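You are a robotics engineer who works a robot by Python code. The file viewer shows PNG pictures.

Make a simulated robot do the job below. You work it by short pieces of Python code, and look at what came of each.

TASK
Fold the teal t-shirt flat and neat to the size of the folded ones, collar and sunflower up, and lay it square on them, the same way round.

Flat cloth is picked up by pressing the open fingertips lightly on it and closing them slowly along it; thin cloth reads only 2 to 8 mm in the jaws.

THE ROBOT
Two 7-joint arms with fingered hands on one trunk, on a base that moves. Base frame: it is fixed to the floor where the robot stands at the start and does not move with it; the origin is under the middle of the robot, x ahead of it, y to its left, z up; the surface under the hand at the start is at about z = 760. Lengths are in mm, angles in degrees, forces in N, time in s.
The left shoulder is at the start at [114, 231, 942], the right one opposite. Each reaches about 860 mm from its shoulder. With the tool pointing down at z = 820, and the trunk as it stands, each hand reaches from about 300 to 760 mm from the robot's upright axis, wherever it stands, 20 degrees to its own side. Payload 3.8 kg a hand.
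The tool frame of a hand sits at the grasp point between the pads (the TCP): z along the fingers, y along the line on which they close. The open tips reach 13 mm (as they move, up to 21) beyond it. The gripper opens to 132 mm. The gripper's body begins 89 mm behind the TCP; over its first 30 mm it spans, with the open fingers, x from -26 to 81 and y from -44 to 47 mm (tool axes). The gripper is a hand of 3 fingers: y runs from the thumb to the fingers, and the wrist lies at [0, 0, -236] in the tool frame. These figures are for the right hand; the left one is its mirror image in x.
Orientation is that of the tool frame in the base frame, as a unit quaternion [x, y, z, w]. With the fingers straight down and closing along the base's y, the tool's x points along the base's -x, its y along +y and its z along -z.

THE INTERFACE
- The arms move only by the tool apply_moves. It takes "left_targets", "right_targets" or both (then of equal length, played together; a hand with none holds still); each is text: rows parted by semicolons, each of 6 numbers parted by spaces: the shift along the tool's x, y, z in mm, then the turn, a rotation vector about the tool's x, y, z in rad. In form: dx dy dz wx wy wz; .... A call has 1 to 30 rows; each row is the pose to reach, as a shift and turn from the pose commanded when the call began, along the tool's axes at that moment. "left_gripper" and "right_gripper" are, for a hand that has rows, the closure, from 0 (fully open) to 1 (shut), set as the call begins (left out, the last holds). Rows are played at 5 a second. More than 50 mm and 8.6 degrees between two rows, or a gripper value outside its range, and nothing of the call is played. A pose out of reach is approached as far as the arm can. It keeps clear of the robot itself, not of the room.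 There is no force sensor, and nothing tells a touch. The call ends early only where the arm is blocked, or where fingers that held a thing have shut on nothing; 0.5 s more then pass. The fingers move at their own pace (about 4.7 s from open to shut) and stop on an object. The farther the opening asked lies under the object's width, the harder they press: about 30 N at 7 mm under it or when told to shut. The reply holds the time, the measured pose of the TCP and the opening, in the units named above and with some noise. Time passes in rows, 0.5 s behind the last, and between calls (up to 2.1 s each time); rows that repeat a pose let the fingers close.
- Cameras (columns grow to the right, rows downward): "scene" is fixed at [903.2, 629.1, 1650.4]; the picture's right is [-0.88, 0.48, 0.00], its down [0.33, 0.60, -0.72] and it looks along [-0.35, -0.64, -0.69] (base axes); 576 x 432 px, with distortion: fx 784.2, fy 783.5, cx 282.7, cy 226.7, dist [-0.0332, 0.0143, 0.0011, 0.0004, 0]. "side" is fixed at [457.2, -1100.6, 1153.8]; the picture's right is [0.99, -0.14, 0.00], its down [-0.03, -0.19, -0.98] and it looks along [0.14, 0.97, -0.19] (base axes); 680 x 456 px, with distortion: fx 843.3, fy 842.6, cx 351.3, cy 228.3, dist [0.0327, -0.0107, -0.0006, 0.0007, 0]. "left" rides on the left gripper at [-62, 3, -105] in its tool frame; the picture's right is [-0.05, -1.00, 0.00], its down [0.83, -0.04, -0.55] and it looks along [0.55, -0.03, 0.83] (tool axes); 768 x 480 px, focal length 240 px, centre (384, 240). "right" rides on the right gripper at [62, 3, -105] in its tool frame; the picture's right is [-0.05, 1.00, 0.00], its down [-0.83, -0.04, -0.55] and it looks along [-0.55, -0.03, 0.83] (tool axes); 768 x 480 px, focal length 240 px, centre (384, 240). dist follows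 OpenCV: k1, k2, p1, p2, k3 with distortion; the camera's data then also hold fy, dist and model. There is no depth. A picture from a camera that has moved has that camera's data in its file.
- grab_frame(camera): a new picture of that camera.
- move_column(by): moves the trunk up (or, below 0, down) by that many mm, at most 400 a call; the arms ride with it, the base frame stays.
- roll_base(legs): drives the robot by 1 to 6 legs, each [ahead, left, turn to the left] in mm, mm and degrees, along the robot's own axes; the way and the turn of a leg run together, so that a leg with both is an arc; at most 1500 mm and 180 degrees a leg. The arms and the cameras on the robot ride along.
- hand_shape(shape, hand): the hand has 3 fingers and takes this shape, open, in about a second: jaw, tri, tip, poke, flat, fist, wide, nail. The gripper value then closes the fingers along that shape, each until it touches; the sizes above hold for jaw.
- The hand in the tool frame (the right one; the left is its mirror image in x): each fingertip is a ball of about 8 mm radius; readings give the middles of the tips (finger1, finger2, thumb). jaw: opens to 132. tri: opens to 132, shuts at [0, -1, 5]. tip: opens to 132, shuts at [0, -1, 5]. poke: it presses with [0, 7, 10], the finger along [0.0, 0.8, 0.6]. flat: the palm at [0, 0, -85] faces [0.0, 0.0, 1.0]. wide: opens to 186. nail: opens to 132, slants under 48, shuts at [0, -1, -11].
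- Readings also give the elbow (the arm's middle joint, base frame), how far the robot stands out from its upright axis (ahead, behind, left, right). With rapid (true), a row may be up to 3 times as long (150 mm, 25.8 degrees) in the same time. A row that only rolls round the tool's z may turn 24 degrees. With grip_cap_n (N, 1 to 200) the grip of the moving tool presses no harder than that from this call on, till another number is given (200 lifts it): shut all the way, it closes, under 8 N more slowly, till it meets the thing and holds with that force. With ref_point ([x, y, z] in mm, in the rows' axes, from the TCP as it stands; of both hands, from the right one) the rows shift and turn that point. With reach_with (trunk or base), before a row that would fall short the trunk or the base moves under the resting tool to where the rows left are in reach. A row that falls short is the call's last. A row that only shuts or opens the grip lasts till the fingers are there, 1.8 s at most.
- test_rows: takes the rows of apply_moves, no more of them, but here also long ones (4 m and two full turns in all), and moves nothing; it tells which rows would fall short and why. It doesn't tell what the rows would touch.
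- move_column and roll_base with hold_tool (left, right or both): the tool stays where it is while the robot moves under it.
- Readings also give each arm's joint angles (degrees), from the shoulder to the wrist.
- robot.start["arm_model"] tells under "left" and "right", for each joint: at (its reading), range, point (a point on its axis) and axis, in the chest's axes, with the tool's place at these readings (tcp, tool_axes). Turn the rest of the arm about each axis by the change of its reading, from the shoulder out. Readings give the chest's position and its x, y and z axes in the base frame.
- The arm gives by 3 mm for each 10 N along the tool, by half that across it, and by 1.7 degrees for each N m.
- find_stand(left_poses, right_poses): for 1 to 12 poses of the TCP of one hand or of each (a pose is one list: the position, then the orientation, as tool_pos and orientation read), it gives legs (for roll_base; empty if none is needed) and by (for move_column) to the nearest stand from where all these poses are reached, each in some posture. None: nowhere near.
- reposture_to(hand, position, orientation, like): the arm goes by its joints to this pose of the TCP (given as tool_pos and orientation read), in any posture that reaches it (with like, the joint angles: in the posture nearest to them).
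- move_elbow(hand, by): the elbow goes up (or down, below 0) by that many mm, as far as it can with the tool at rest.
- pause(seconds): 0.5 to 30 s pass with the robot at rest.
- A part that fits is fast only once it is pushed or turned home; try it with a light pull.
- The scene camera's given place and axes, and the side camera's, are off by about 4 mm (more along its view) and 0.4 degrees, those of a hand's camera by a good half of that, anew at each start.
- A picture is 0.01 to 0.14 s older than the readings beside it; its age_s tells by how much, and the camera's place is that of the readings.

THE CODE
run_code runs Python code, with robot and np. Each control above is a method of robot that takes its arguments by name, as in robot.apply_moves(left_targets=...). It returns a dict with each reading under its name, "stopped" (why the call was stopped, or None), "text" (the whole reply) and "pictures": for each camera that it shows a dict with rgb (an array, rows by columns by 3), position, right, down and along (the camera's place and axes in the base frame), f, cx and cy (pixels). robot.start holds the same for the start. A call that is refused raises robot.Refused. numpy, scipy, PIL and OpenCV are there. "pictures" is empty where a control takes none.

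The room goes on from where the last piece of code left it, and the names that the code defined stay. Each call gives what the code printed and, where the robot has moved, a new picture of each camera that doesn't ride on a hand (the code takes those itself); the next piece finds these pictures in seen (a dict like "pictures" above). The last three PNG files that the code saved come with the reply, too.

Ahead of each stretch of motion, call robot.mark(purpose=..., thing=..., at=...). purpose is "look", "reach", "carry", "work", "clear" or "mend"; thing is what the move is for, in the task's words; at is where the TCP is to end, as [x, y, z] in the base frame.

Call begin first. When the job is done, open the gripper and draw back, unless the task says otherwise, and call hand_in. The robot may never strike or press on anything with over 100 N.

Request:
begin()

```text
The code runs in /workdir/runs/start0.
clock: 0.0
left_tool_pos: [445.9, 172.7, 959.8]
left_orientation: [0.001, 1.0, -0.003, 0.001]
left_finger_gap: 131.8
left_shape: jaw
left_fingertips: [[-11.7, 73.5, 4.4], [12.3, 74.5, 5.5], [0.0, -75.2, 4.2]]
left_joint angles: [157.9, 75.9, -81.6, 105.9, -55.4, 105.3, -21.8]
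left_elbow: [317.9, 427.0, 1098.9]
right_tool_pos: [383.5, -215.2, 960.3]
right_orientation: [0.003, 1.0, 0.003, 0.003]
right_finger_gap: 131.8
right_shape: jaw
right_fingertips: [[12.1, 73.5, 4.6], [-12.1, 73.7, 5.0], [0.8, -75.3, 3.8]]
right_joint angles: [161.9, 87.4, -80.6, 118.1, 130.2, -106.9, -18.5]
right_elbow: [271.0, -472.8, 1090.0]
trunk travel left (down, up): [-222.0, 260.0]
robot x, y, heading: [0.1, -1.0, 0.2]
stands out: [530.0, 300.0, 490.0, 530.0]
chest position: [69.7, 0.0, 928.2]
chest axes: [[0.7995, 0.0, -0.6007], [0.0, 1.0, 0.0], [0.6007, 0.0, 0.7995]]
at 0 s; pictures: scene, side
```

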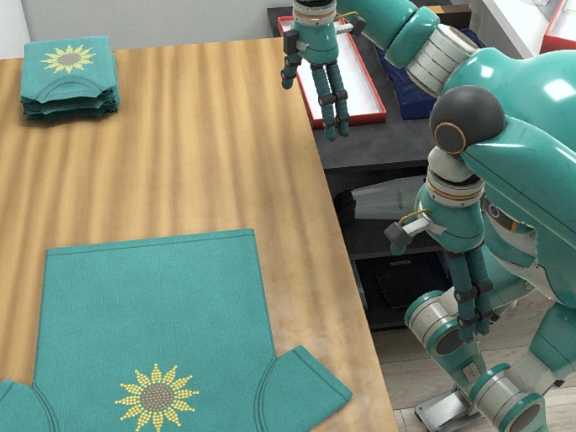

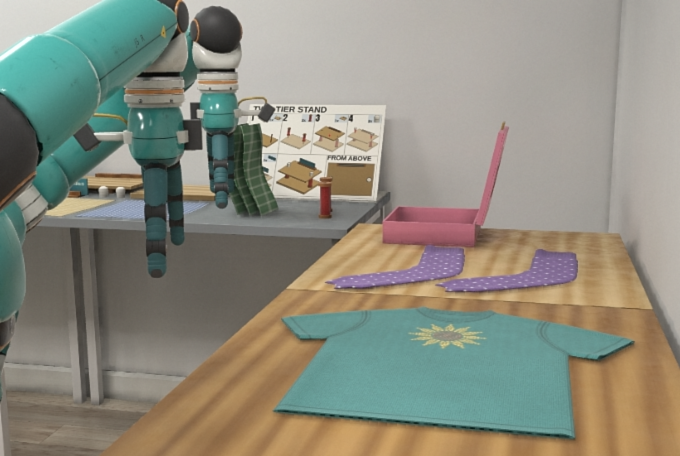

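```python
import numpy as np, cv2, json
from PIL import Image
print(robot.start.keys())
print(robot.start['text'] if 'text' in robot.start else '')
print(robot.start['arm_model'])
P={}
for c in ['scene','side','left','right']:
    r=robot.grab_frame(camera=c)
    p=r['pictures'][c]; P[c]=p
    print(c,{k:v for k,v in p.items() if k!='rgb'})
    Image.fromarray(p['rgb']).save(f'{c}0.png')
im=Image.fromarray(P['scene']['rgb']).resize((1440,1080),Image.LANCZOS); im.save('scene0_big.png')
```

```text
dict_keys(['stopped', 'text', 'clock', 'left_tool_pos', 'left_orientation', 'left_finger_gap', 'left_shape', 'left_fingertips', 'left_joint angles', 'left_elbow', 'right_tool_pos', 'right_orientation', 'right_finger_gap', 'right_shape', 'right_fingertips', 'right_joint angles', 'right_elbow', 'trunk travel left (down, up)', 'robot x, y, heading', 'stands out', 'chest position', 'chest axes', 'pictures', 'arm_model'])
clock: 0.0
left_tool_pos: [445.9, 172.7, 959.8]
left_orientation: [0.001, 1.0, -0.003, 0.001]
left_finger_gap: 131.8
left_shape: jaw
left_fingertips: [[-11.7, 73.5, 4.4], [12.3, 74.5, 5.5], [0.0, -75.2, 4.2]]
left_joint angles: [157.9, 75.9, -81.6, 105.9, -55.4, 105.3, -21.8]
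left_elbow: [317.9, 427.0, 1098.9]
right_tool_pos: [383.5, -215.2, 960.3]
right_orientation: [0.003, 1.0, 0.003, 0.003]
right_finger_gap: 131.8
right_shape: jaw
right_fingertips: [[12.1, 73.5, 4.6], [-12.1, 73.7, 5.0], [0.8, -75.3, 3.8]]
right_joint angles: [161.9, 87.4, -80.6, 118.1, 130.2, -106.9, -18.5]
right_elbow: [271.0, -472.8, 1090.0]
trunk travel left (down, up): [-222.0, 260.0]
robot x, y, heading: [0.1, -1.0, 0.2]
stands out: [530.0, 300.0, 490.0, 530.0]
chest position: [69.7, 0.0, 928.2]
chest axes: [[0.7995, 0.0, -0.6007], [0.0, 1.0, 0.0], [0.6007, 0.0, 0.7995]]
{'left': {'at': [157.89, 75.95, -81.58, 105.87, -55.4, 105.33, -21.78], 'range': [[-66.0, 170.0], [-23.0, 147.0], [-147.0, 147.0], [2.0, 144.0], [-164.0, 164.0], [-115.0, 115.0], [-172.0, 172.0]], 'point': [[20.0, 173.9, 0.0], [27.7, 231.3, 37.5], [46.6, 296.6, 106.4], [96.0, 427.0, 286.2], [114.7, 355.1, 352.7], [139.4, 174.1, 439.8], [172.6, 173.8, 395.9]], 'axis': [[0.0, -0.9553, -0.2955], [-0.9265, -0.1112, 0.3595], [-0.1952, -0.6748, -0.7117], [0.9636, 0.0032, -0.2673], [-0.1223, 0.8944, -0.4303], [0.7428, 0.37, 0.558], [-0.6025, 0.006, 0.7981]], 'slides': [False, False, False, False, False, False, False], 'tcp': [281.8, 172.7, 251.1], 'tool_axes': [[-0.7981, 0.0012, -0.6026], [0.0045, 1.0, -0.0041], [0.6025, -0.006, -0.7981]]}, 'right': {'at': [161.89, 87.45, -80.56, 118.14, 130.21, -106.93, -18.52], 'range': [[-66.0, 170.0], [-23.0, 147.0], [-147.0, 147.0], [2.0, 144.0], [-164.0, 164.0], [-115.0, 115.0], [-172.0, 172.0]], 'point': [[20.0, -173.9, 0.0], [26.3, -231.2, 38.0], [36.5, -309.0, 94.6], [64.1, -472.9, 250.0], [75.1, -399.6, 316.7], [88.8, -216.8, 402.4], [122.1, -216.4, 358.6]], 'axis': [[0.0, -0.9553, 0.2955], [0.9505, -0.0919, -0.297], [0.105, -0.8043, 0.5849], [-0.9856, -0.0057, 0.1692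], [0.0675, 0.9033, 0.4237], [0.7548, -0.324, 0.5704], [0.6046, 0.0061, -0.7965]], 'slides': [False, False, False, False, False, False, False], 'tcp': [231.7, -215.3, 214.2], 'tool_axes': [[-0.7965, 0.0066, -0.6046], [0.0016, 1.0, 0.0089], [0.6046, 0.0061, -0.7965]]}}
scene {'position': array([ 903.2,  629.1, 1650.4]), 'right': array([-0.8774,  0.4797,  0.    ]), 'down': array([ 0.3307,  0.6049, -0.7244]), 'along': array([-0.3475, -0.6356, -0.6894]), 'f': 784.2, 'cx': 282.7, 'cy': 226.7, 'fy': 783.5, 'dist': array([-0.0332,  0.0143,  0.0011,  0.0004,  0.    ]), 'model': 'radial', 'age_s': 0.123}
side {'position': array([  457.2, -1100.6,  1153.8]), 'right': array([ 0.9903, -0.1391,  0.    ]), 'down': array([-0.0267, -0.19  , -0.9814]), 'along': array([ 0.1365,  0.9719, -0.1919]), 'f': 843.3, 'cx': 351.3, 'cy': 228.3, 'fy': 842.6, 'dist': array([ 0.0327, -0.0107, -0.0006,  0.0007,  0.    ]), 'model': 'radial', 'age_s': 0.102}
left {'position': array([ 507.5,  177. , 1064.4]), 'right': array([ 0.0514, -0.9987,  0.0055]), 'down': array([-0.8328, -0.0398,  0.5522]), 'along': array([-0.5512, -0.033 , -0.8337]), 'f': 240.4, 'cx': 384.0, 'cy': 240.0, 'age_s': 0.025}
right {'position': array([ 320.2, -211.8, 1064.8]), 'right': array([0.0579, 0.9983, 0.0071]), 'down': array([ 0.8268, -0.0519,  0.5601]), 'along': array([ 0.5596, -0.0266, -0.8284]), 'f': 240.4, 'cx': 384.0, 'cy': 240.0, 'age_s': 0.042}
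at 0 s; pictures: left0.png, right0.png, scene0_big.png
```

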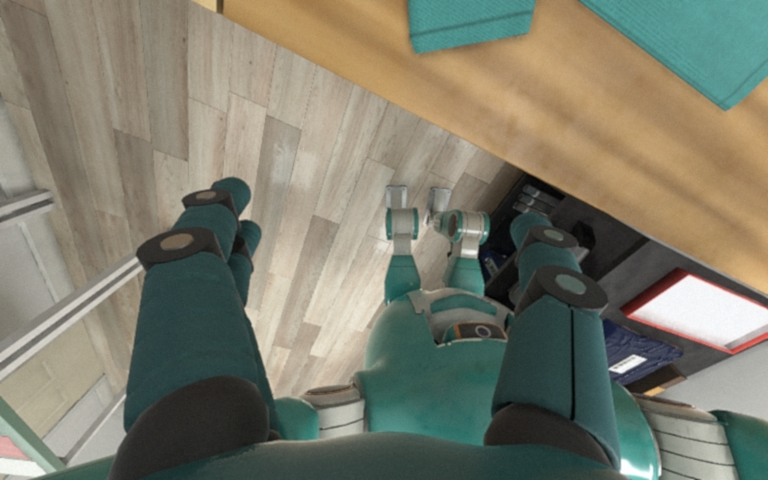

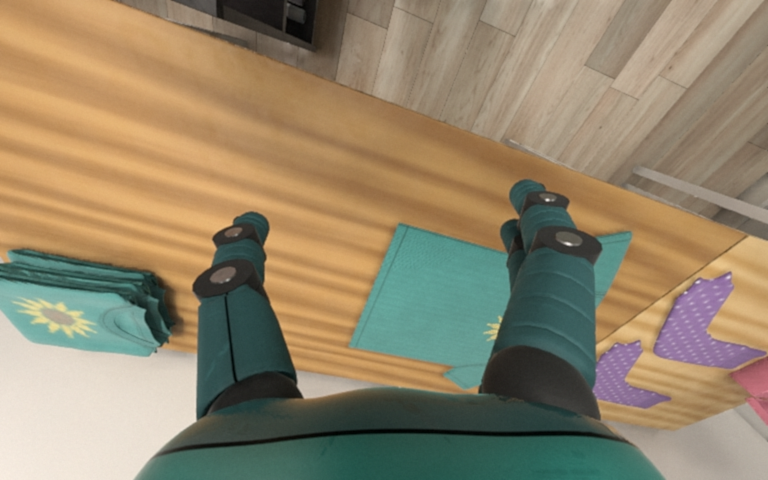

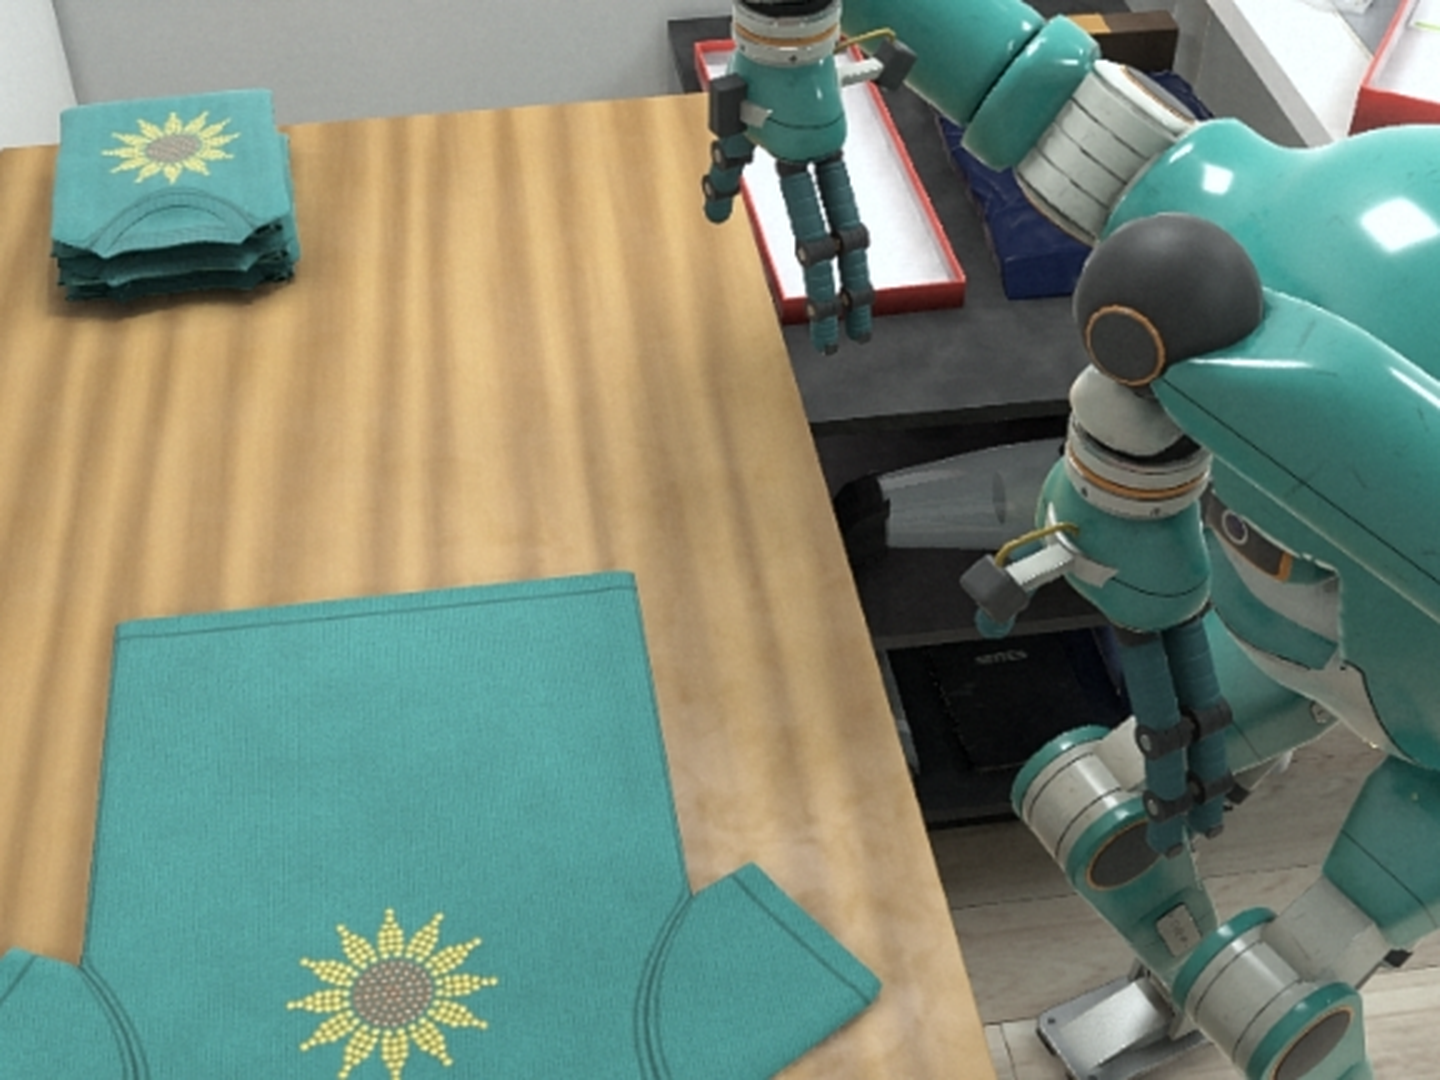

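```python
def proj(p,X):
    X=np.asarray(X,float); d=X-p['position']
    z=d@p['along']; x=(d@p['right'])/z; y=(d@p['down'])/z
    if 'dist' in p:
        k1,k2,p1,p2,k3=p['dist']; r2=x*x+y*y; rad=1+k1*r2+k2*r2*r2+k3*r2**3
        x,y=x*rad+2*p1*x*y+p2*(r2+2*x*x), y*rad+p1*(r2+2*y*y)+2*p2*x*y
    u=p['f']*x+p['cx']; v=p.get('fy',p['f'])*y+p['cy']
    u=np.where(z>0,u,-1e4); v=np.where(z>0,v,-1e4)
    return np.stack([u,v],-1)
def ray(p,u,v):
    if 'dist' in p:
        K=np.array([[p['f'],0,p['cx']],[0,p.get('fy',p['f']),p['cy']],[0,0,1]])
        x,y=cv2.undistortPoints(np.array([[[u,v]]],float),K,np.array(p['dist']))[0,0]
    else: x=(u-p['cx'])/p['f']; y=(v-p['cy'])/p['f']
    d=p['along']+x*p['right']+y*p['down']; return d/np.linalg.norm(d)
def bp(p,u,v,z=760):
    d=ray(p,u,v); return p['position']+d*(z-p['position'][2])/d[2]
def tri(obs):
    A=np.zeros((3,3));b=np.zeros(3)
    for p,u,v in obs:
        d=ray(p,u,v);M=np.eye(3)-np.outer(d,d);A+=M;b+=M@p['position']
    X=np.linalg.solve(A,b)
    return X,[np.round(proj(p,X)-[u,v],1) for p,u,v in obs]
def top(p,xr,yr,z=760,s=1.0,grid=100):
    # image up = +x, left=+y
    xs=np.arange(xr[1],xr[0],-1/s); ys=np.arange(yr[1],yr[0],-1/s)
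    Y,X=np.meshgrid(ys,xs); uv=proj(p,np.stack([X,Y,np.full_like(X,z)],-1)).astype(np.float32)
    im=cv2.remap(p['rgb'],uv[...,0],uv[...,1],cv2.INTER_CUBIC)
    if grid:
        for x in range(int(np.ceil(xr[0]/grid))*grid,int(xr[1]),grid):
            r=int((xr[1]-x)*s); cv2.line(im,(0,r),(im.shape[1],r),(255,255,255),1); cv2.putText(im,str(x),(2,r-2),0,0.45,(255,0,0),1)
        for y in range(int(np.ceil(yr[0]/grid))*grid,int(yr[1]),grid):
            c=int((yr[1]-y)*s); cv2.line(im,(c,0),(c,im.shape[0]),(255,255,255),1); cv2.putText(im,str(y),(c+2,12),0,0.45,(255,0,0),1)
    return im
for c in ['scene','side','right']:
    Image.fromarray(top(P[c],(100,1300),(-900,600),s=0.8)).save(f'top_{c}.png')
```

```text
at 0 s; pictures: top_scene.png, top_side.png, top_right.png
```

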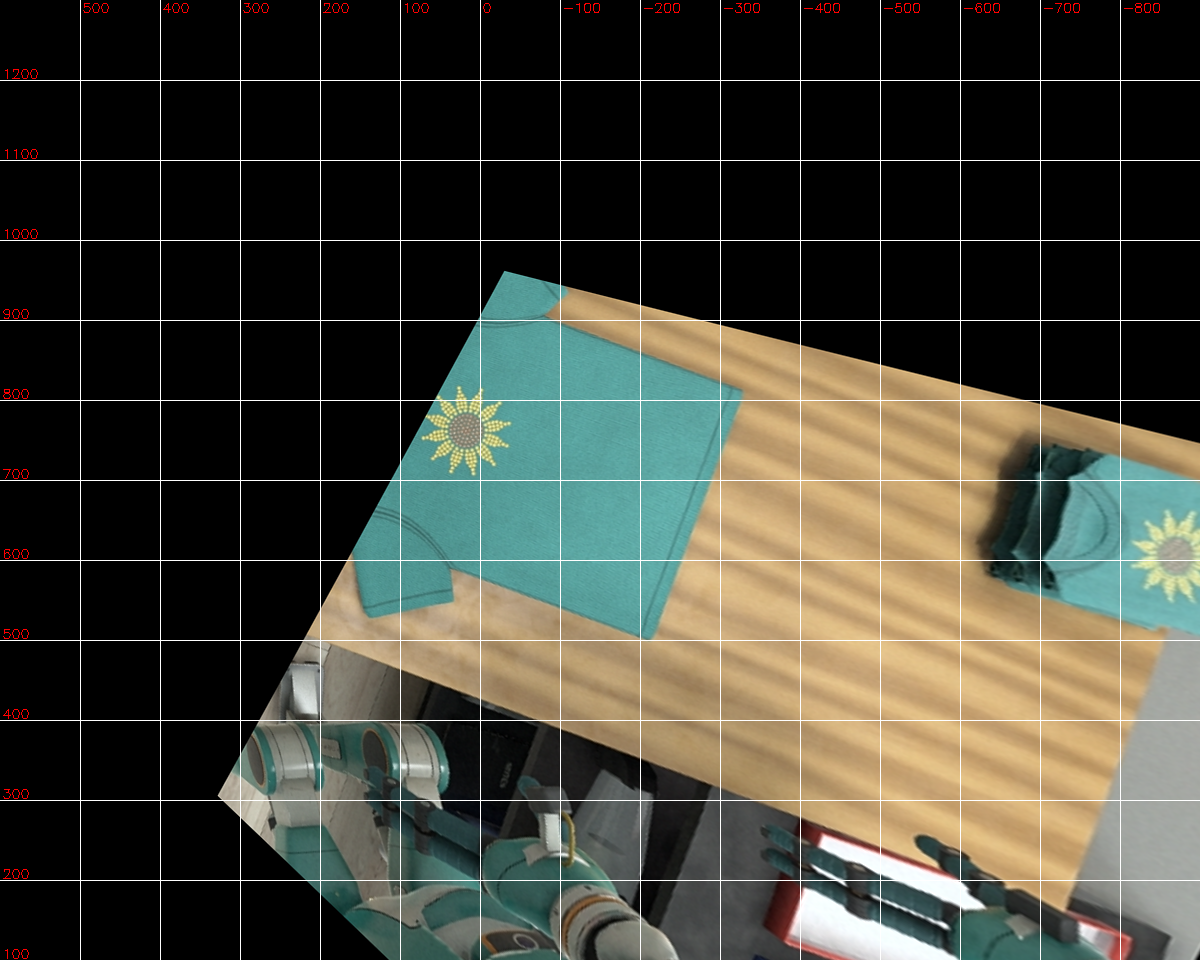

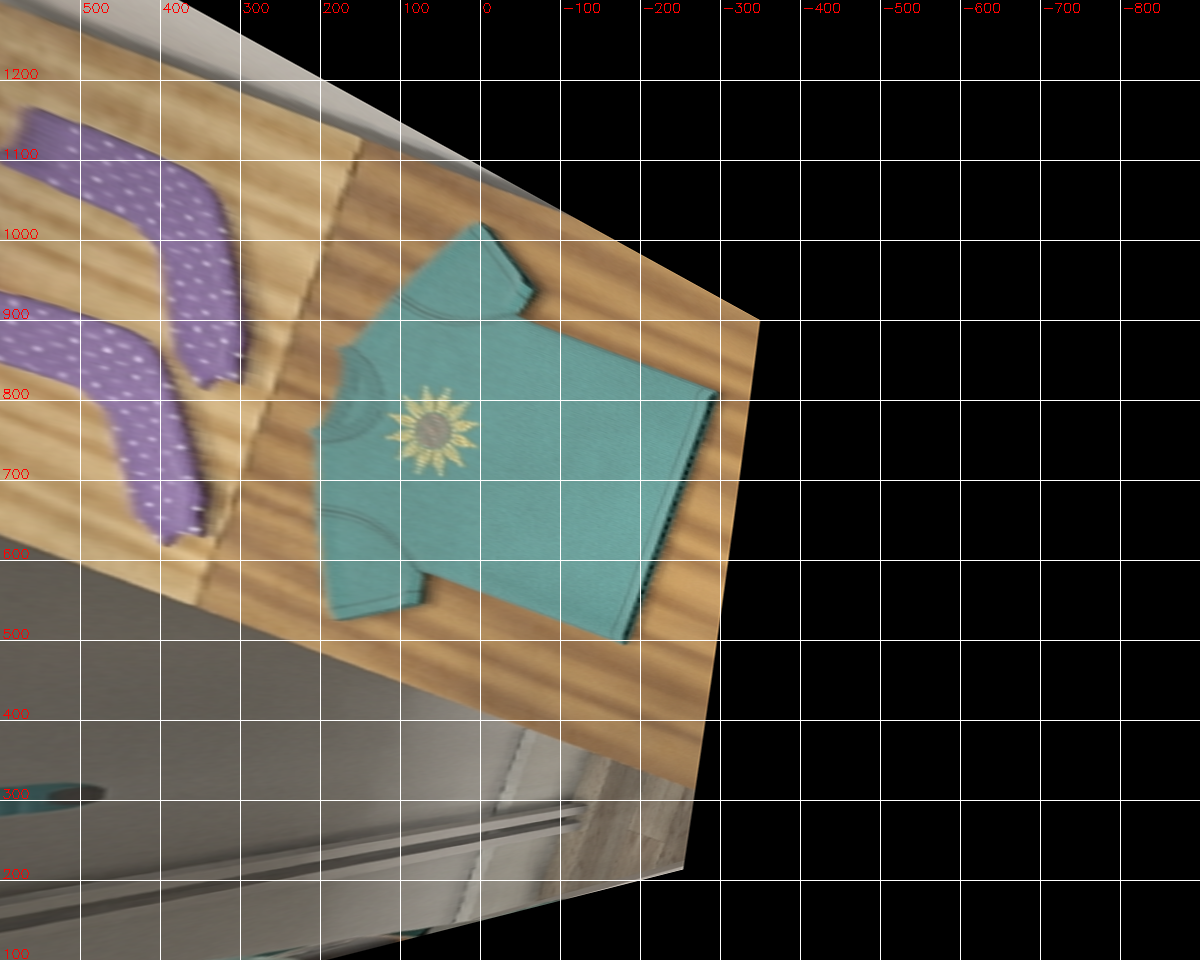

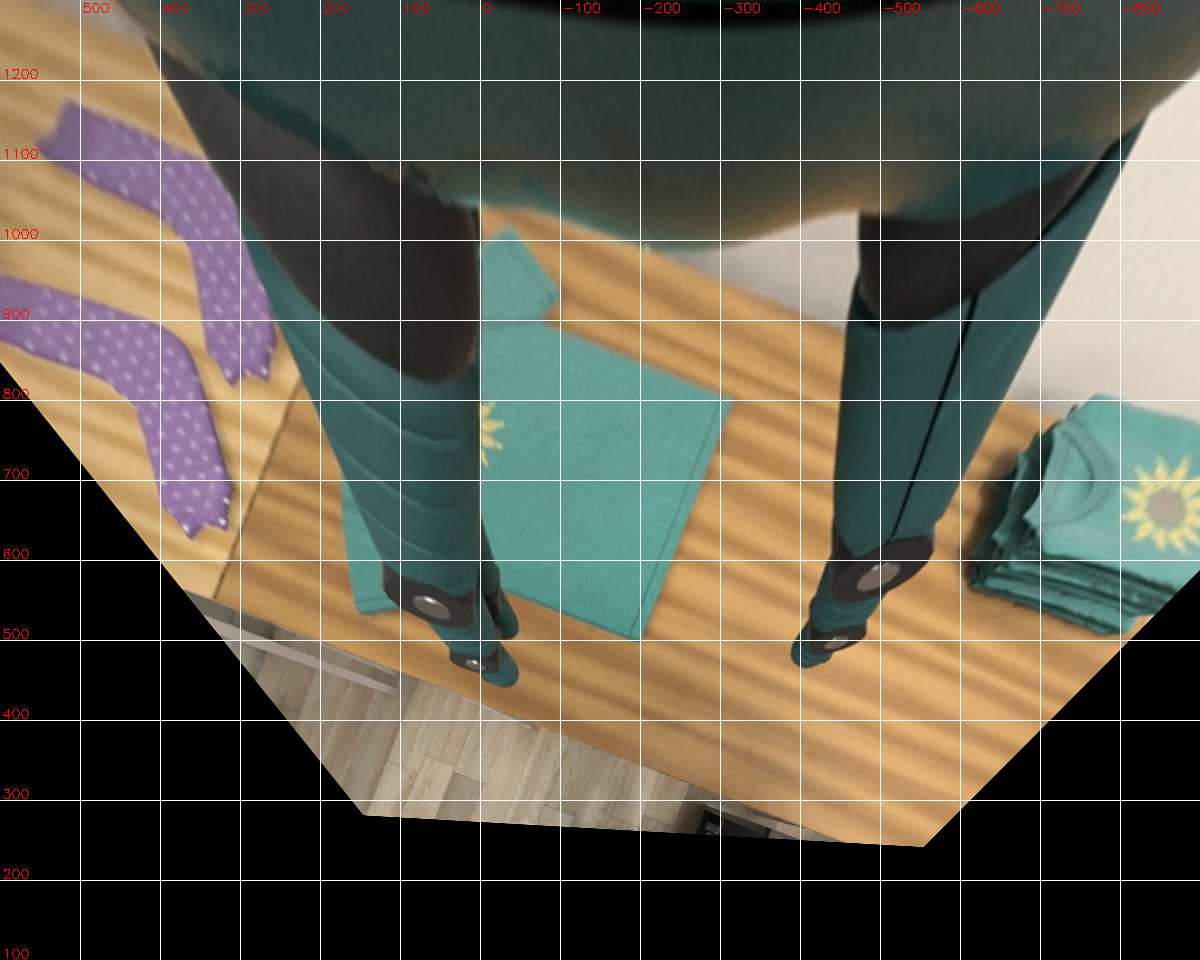

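```python
def crop(p,u0,v0,u1,v1,s=5,name=None,step=20):
    rgb=p['rgb'] if isinstance(p,dict) else p
    im=cv2.resize(rgb[v0:v1,u0:u1],None,fx=s,fy=s,interpolation=cv2.INTER_CUBIC)
    for u in range((u0//step+1)*step,u1,step):
        c=int((u-u0+0.5)*s); cv2.line(im,(c,0),(c,8),(255,0,0),1); cv2.putText(im,str(u),(c-12,20),0,0.4,(255,0,0),1)
    for v in range((v0//step+1)*step,v1,step):
        r=int((v-v0+0.5)*s); cv2.line(im,(0,r),(8,r),(255,0,0),1); cv2.putText(im,str(v),(10,r+4),0,0.4,(255,0,0),1)
    if name: Image.fromarray(im).save(name)
    return im
def avg(c,n=6):
    ps=[robot.grab_frame(camera=c)['pictures'][c] for i in range(n)]
    p=dict(ps[0]); p['rgb']=np.clip(np.mean([q['rgb'].astype(float) for q in ps],0)+.5,0,255).astype(np.uint8); return p
for c in ['scene','side','left','right']: P[c]=avg(c)
crop(P['scene'],0,20,140,140,9,'a.png',10)
crop(P['side'],260,290,650,450,4,'b.png')
crop(P['right'],0,230,200,380,7,'c.png',10)
```

```text
at 0 s; pictures: a.png, b.png, c.png
```

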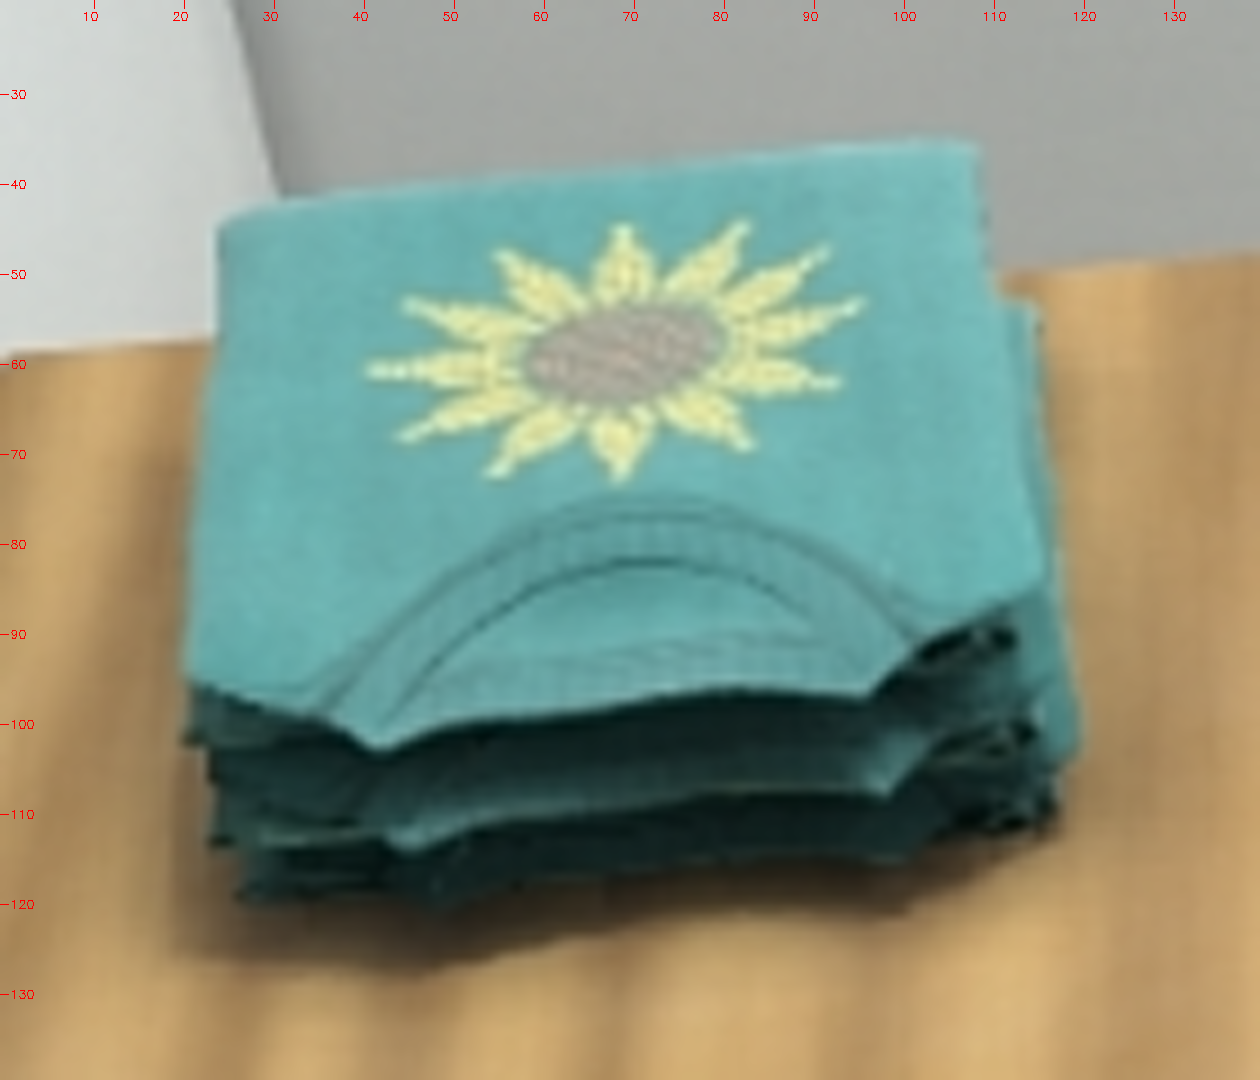

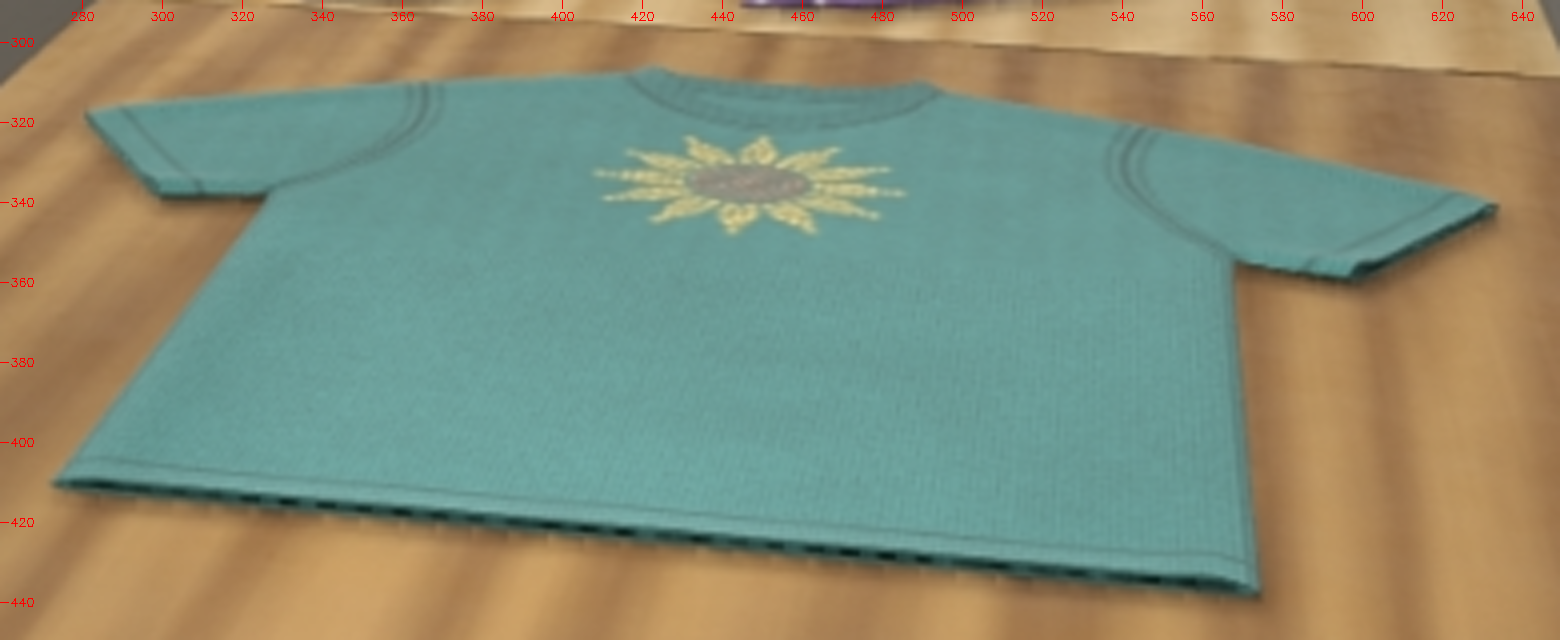

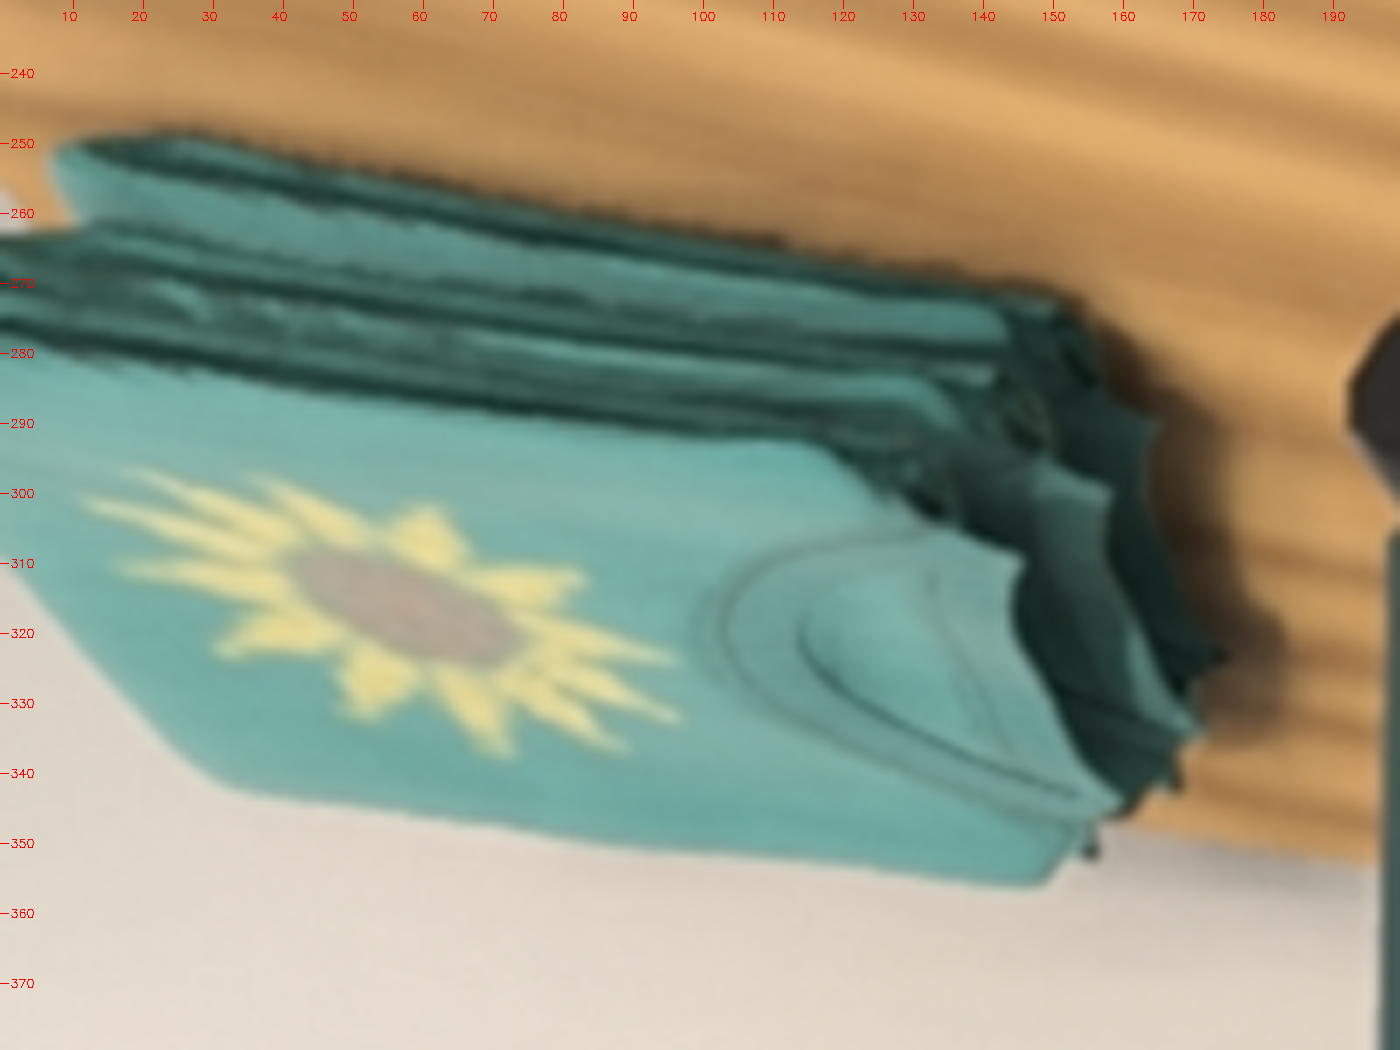

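```python
crop(P['scene'],0,215,380,432,4,'a.png',20)
crop(P['right'],330,200,660,400,4,'b.png')
crop(P['left'],390,0,768,130,4,'c.png',20)
```

```text
at 0 s; pictures: a.png, b.png, c.png
```

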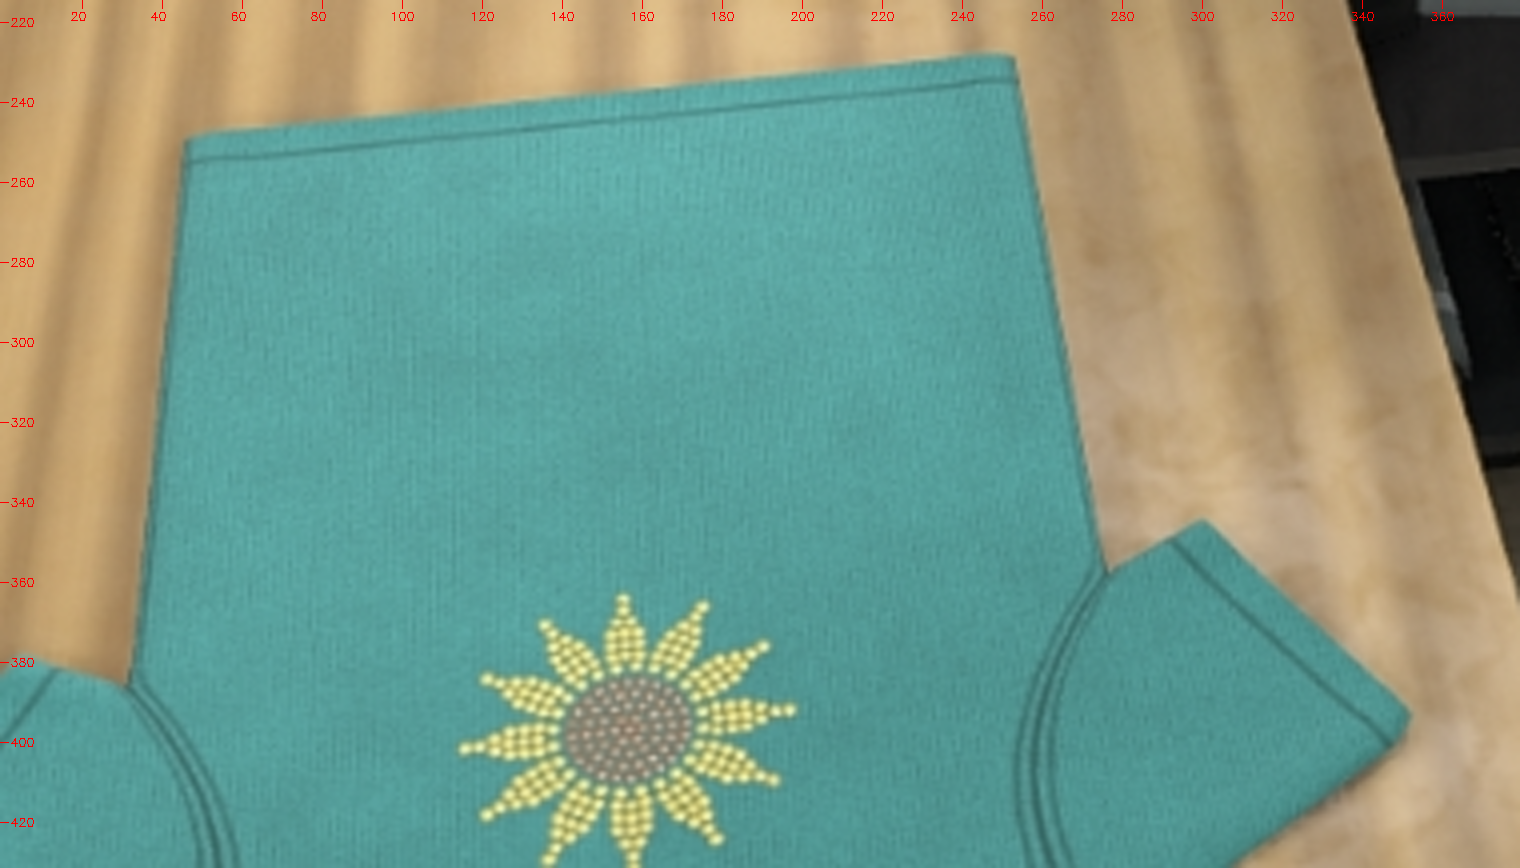

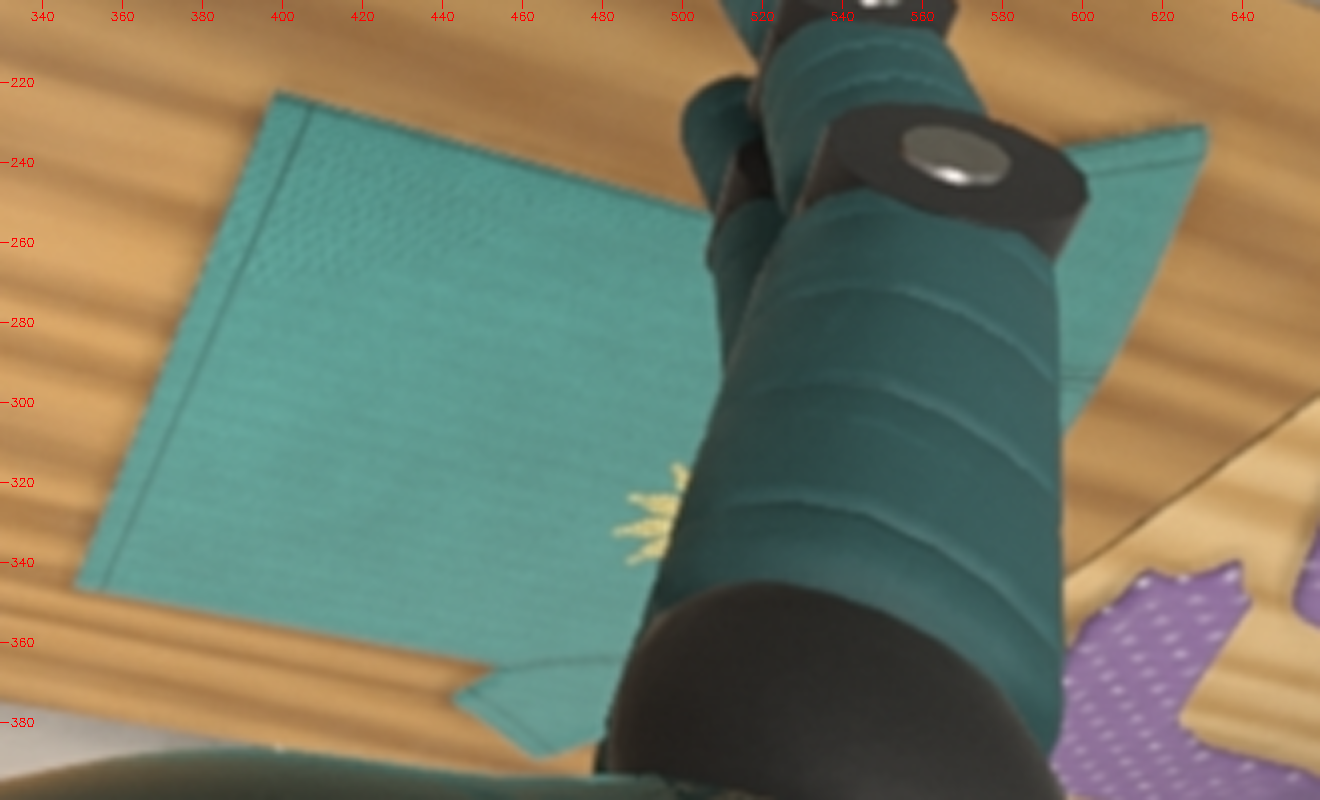

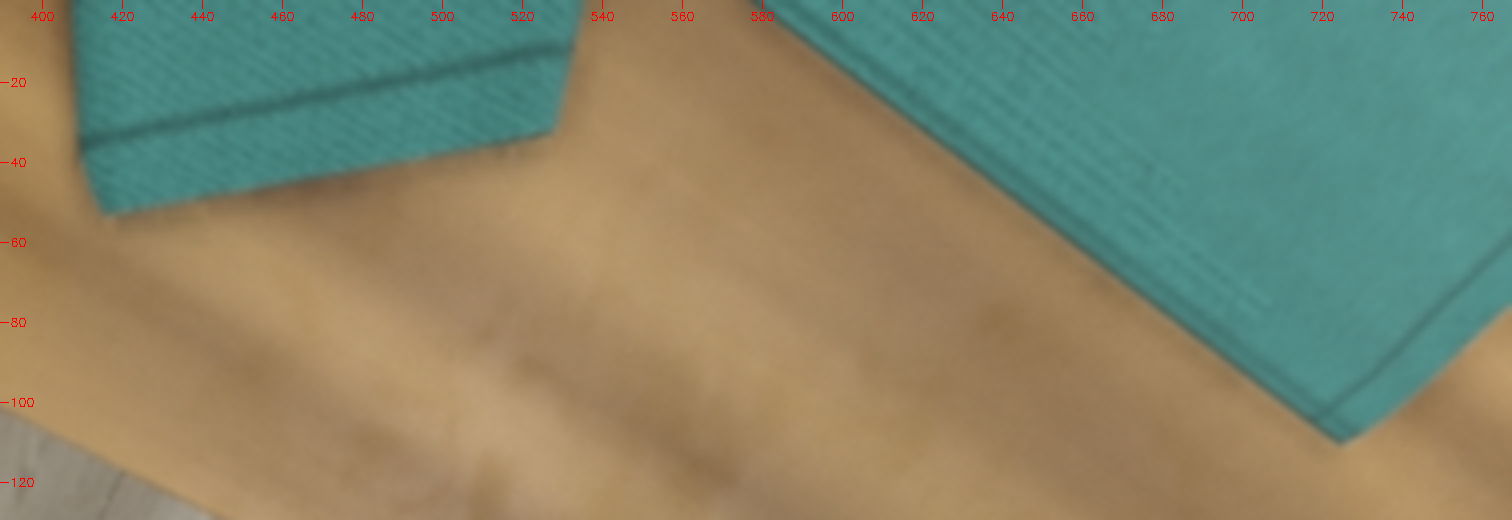

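```python
obs={
'hemN':{'scene':(253,228.5),'side':(273,409.5),'right':(398.7,222.5),'left':(724.5,110)},
'hemF':{'scene':(45.7,249.5),'side':(574,437),'right':(348,346)},
'sun':{'scene':(156.5,396.6),'side':(446.5,335.3)},
'pitN':{'scene':(276.3,357.7),'side':(326.7,337.3)},
'pitF':{'scene':(31.7,385.5),'side':(568,354),'right':(452.5,366)},
'slN1':{'scene':(300.5,344),'side':(299,337.5),'left':(528,32)},
'slN2':{'scene':(352,393),'side':(281,317.5),'left':(415.5,53),'right':(630.5,231)},
'slF1':{'side':(597.5,358),'right':(442.7,374)},
'slF2':{'side':(633.5,340.5),'right':(464.5,388.5)},
'Ssun':{'scene':(69,58.8),'right':(57.5,316.3)},
'SneckN':{'scene':(96.3,96.7),'right':(145.3,309)},
'SneckF':{'scene':(42,102.8),'right':(159.5,344.3)},
'SshF':{'scene':(20.3,95),'right':(148.5,356)},
'SshN':{'scene':(115,84),'right':(116,292.5)},
'SbotF':{'scene':(24,44.5),'right':(30,342)},
'Scol':{'scene':(71,82),'right':(116,324)},
}
for k,o in obs.items():
    X,e=tri([(P[c],*uv) for c,uv in o.items()]); print(k,X.round(1),e)
from scipy.optimize import least_squares
from scipy.spatial.transform import Rotation as R
def adj(p,d):
    q=dict(p); Rm=R.from_rotvec(d[3:]).as_matrix()
    q['position']=p['position']+d[:3]
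    for k in ['right','down','along']: q[k]=Rm@p[k]
    return q
cams=['scene','side','left','right']; keys=list(obs)
X0=np.array([tri([(P[c],*uv) for c,uv in obs[k].items()])[0] for k in keys])
def res(v):
    r=[];D=v[:24].reshape(4,6);X=v[24:].reshape(-1,3)
    Q={c:adj(P[c],D[i]) for i,c in enumerate(cams)}
    for i,c in enumerate(cams):
        sg=(4,0.4) if i<2 else (3,0.35)
        r+=list(D[i,:3]/sg[0]*1.5)+list(D[i,3:]/np.radians(sg[1])*1.5)
    for j,k in enumerate(keys):
        for c,uv in obs[k].items(): r+=list((proj(Q[c],X[j])-uv)/(0.7 if k[0]!='S' else 1.2))
    z=X[:9,2]; r+=list((z-z.mean())/1.5)
    return np.array(r)
s=least_squares(res,np.r_[np.zeros(24),X0.ravel()])
D=s.x[:24].reshape(4,6); print(np.c_[D[:,:3],np.degrees(D[:,3:])].round(2),s.cost)
XX=dict(zip(keys,s.x[24:].reshape(-1,3)))
for k in keys: print(k,XX[k].round(1))
DC=dict(zip(cams,D)); Q={c:adj(P[c],DC[c]) for c in cams}
```

```text
hemN [ 497.8 -200.5  767.4] [array([3.8, 0.5]), array([3.1, 1.9]), array([-1.2,  3.3]), array([-0.9,  2.4])]
hemF [ 806.4 -316.3  764.9] [array([5.6, 0.8]), array([4. , 4.9]), array([0., 4.])]
sun [758.7  26.4 770.9] [array([ 4. , -0.8]), array([3.7, 0.1])]
pitN [587.7  43.8 768.8] [array([ 3.6, -1.4]), array([3.6, 0.8])]
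pitF [898.9 -76.1 765.7] [array([ 4.5, -1.9]), array([4. , 4.7]), array([2.1, 2.6])]
slN1 [549.4  42.4 771.8] [array([ 2.8, -0.3]), array([4.6, 0.2]), array([0. , 4.1])]
slN2 [528.9 144.1 768.5] [array([ 2.4, -0.5]), array([3.7, 1.8]), array([1.5, 3.7]), array([2.4, 0.9])]
slF1 [ 920.9 -102.2  770.8] [array([-1.3,  3. ]), array([0.5, 2. ])]
slF2 [1001.4  -39.3  769.7] [array([-1.1,  3.1]), array([0.6, 2.1])]
Ssun [ 622.1 -785.2  801.7] [array([0.6, 3.5]), array([-6.3,  2.6])]
SneckN [ 616.4 -629.6  800.4] [array([1.1, 3.7]), array([-5.3,  2.9])]
SneckF [ 712.9 -661.4  800.7] [array([0.9, 3.2]), array([-3.9,  2.5])]
SshF [ 743.3 -699.   805.1] [array([1. , 3.5]), array([-4.3,  2.8])]
SshN [ 572.4 -646.1  804.5] [array([1.1, 4. ]), array([-6.7,  3.2])]
SbotF [ 686.9 -890.7  801.2] [array([0.3, 2.4]), array([-4.4,  1.8])]
Scol [ 645.  -695.7  804.8] [array([0.9, 3.5]), array([-5.3,  2.8])]
[[-0.29 -1.48 -1.18  0.24 -0.17 -0.38]
 [ 0.58 -1.65 -1.01 -0.21  0.12 -0.37]
 [-0.86  1.28 -1.96  0.2   0.07  0.07]
 [ 0.69  0.48  3.19 -0.31 -0.27  0.41]] 16.11691057587287
hemN [ 499.6 -198.3  763.1]
hemF [ 809.5 -315.4  762.9]
sun [761.6  26.1 763.7]
pitN [590.7  46.8 762.8]
pitF [903.  -73.5 763.1]
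slN1 [551.4  44.  765. ]
slN2 [530.9 147.9 763.9]
slF1 [934.4 -96.5 764.5]
slF2 [1016.7  -32.1  763.3]
Ssun [ 618.7 -761.4  812.7]
SneckN [ 613.6 -613.8  808.5]
SneckF [ 708.7 -645.4  809.4]
SshF [ 738.4 -681.4  814.1]
SshN [ 570.3 -628.6  813. ]
SbotF [ 681.4 -862.9  814.2]
Scol [ 641.4 -677.1  814. ]
at 0 s; pictures: none, as the robot has not moved
```

```python
TH=np.radians(-20.6)   # heading of table frame: a = depth (away from robot), b = toward collar (left)
EA=np.array([np.cos(TH),np.sin(TH),0]); EB=np.array([-np.sin(TH),np.cos(TH),0]); EZ=np.array([0,0,1.])
def W(a,b,z): return a*EA+b*EB+z*EZ
def T(X): X=np.asarray(X); return np.array([X@EA,X@EB,X[2]])
def topT(p,ar,br,z=764,s=2.0,grid=50,lines=True):
    As=np.arange(ar[1],ar[0],-1/s); Bs=np.arange(br[1],br[0],-1/s)
    B,A=np.meshgrid(Bs,As); X=A[...,None]*EA+B[...,None]*EB+z*EZ
    uv=proj(p,X).astype(np.float32)
    im=cv2.remap(p['rgb'],uv[...,0],uv[...,1],cv2.INTER_CUBIC); ov=im.copy()
    if grid:
        for x in range(int(np.ceil(ar[0]/grid))*grid,int(ar[1]),grid):
            r=int((ar[1]-x)*s); cv2.line(ov,(0,r),(im.shape[1],r),(255,255,255),1)
        for y in range(int(np.ceil(br[0]/grid))*grid,int(br[1]),grid):
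            c=int((br[1]-y)*s); cv2.line(ov,(c,0),(c,im.shape[0]),(255,255,255),1)
        im=cv2.addWeighted(im,0.65,ov,0.35,0)
        for x in range(int(np.ceil(ar[0]/grid))*grid,int(ar[1]),grid):
            r=int((ar[1]-x)*s); cv2.putText(im,str(x),(2,r-2),0,0.45,(255,0,0),1)
        for y in range(int(np.ceil(br[0]/grid))*grid,int(br[1]),grid):
            c=int((br[1]-y)*s); cv2.putText(im,str(y),(c+2,12),0,0.45,(255,0,0),1)
    return im
def sv(im,n): Image.fromarray(im).save(n)
for k in keys: print(k,T(XX[k]).round(1))
sv(topT(Q['side'],(350,1050),(-100,600),s=1.6),'a.png')
sv(topT(Q['scene'],(650,1000),(-680,-280),z=813,s=2.5),'b.png')
sv(topT(Q['scene'],(350,1050),(-700,500),z=760,s=1.1),'c.png')
```

```text
hemN [537.5  -9.9 763.1]
hemF [868.7 -10.4 762.9]
sun [703.7 292.4 763.7]
pitN [536.5 251.6 762.8]
pitF [871.1 248.9 763.1]
slN1 [500.7 235.2 765. ]
slN2 [445.  325.2 763.9]
slF1 [908.6 238.5 764.5]
slF2 [963.  327.7 763.3]
Ssun [ 847.  -495.   812.7]
SneckN [ 790.4 -358.7  808.5]
SneckF [ 890.4 -354.8  809.4]
SshF [ 931.  -378.   814.1]
SshN [ 755.  -387.8  813. ]
SbotF [ 941.5 -568.   814.2]
Scol [ 838.7 -408.1  814. ]
at 0 s; pictures: a.png, b.png, c.png
```

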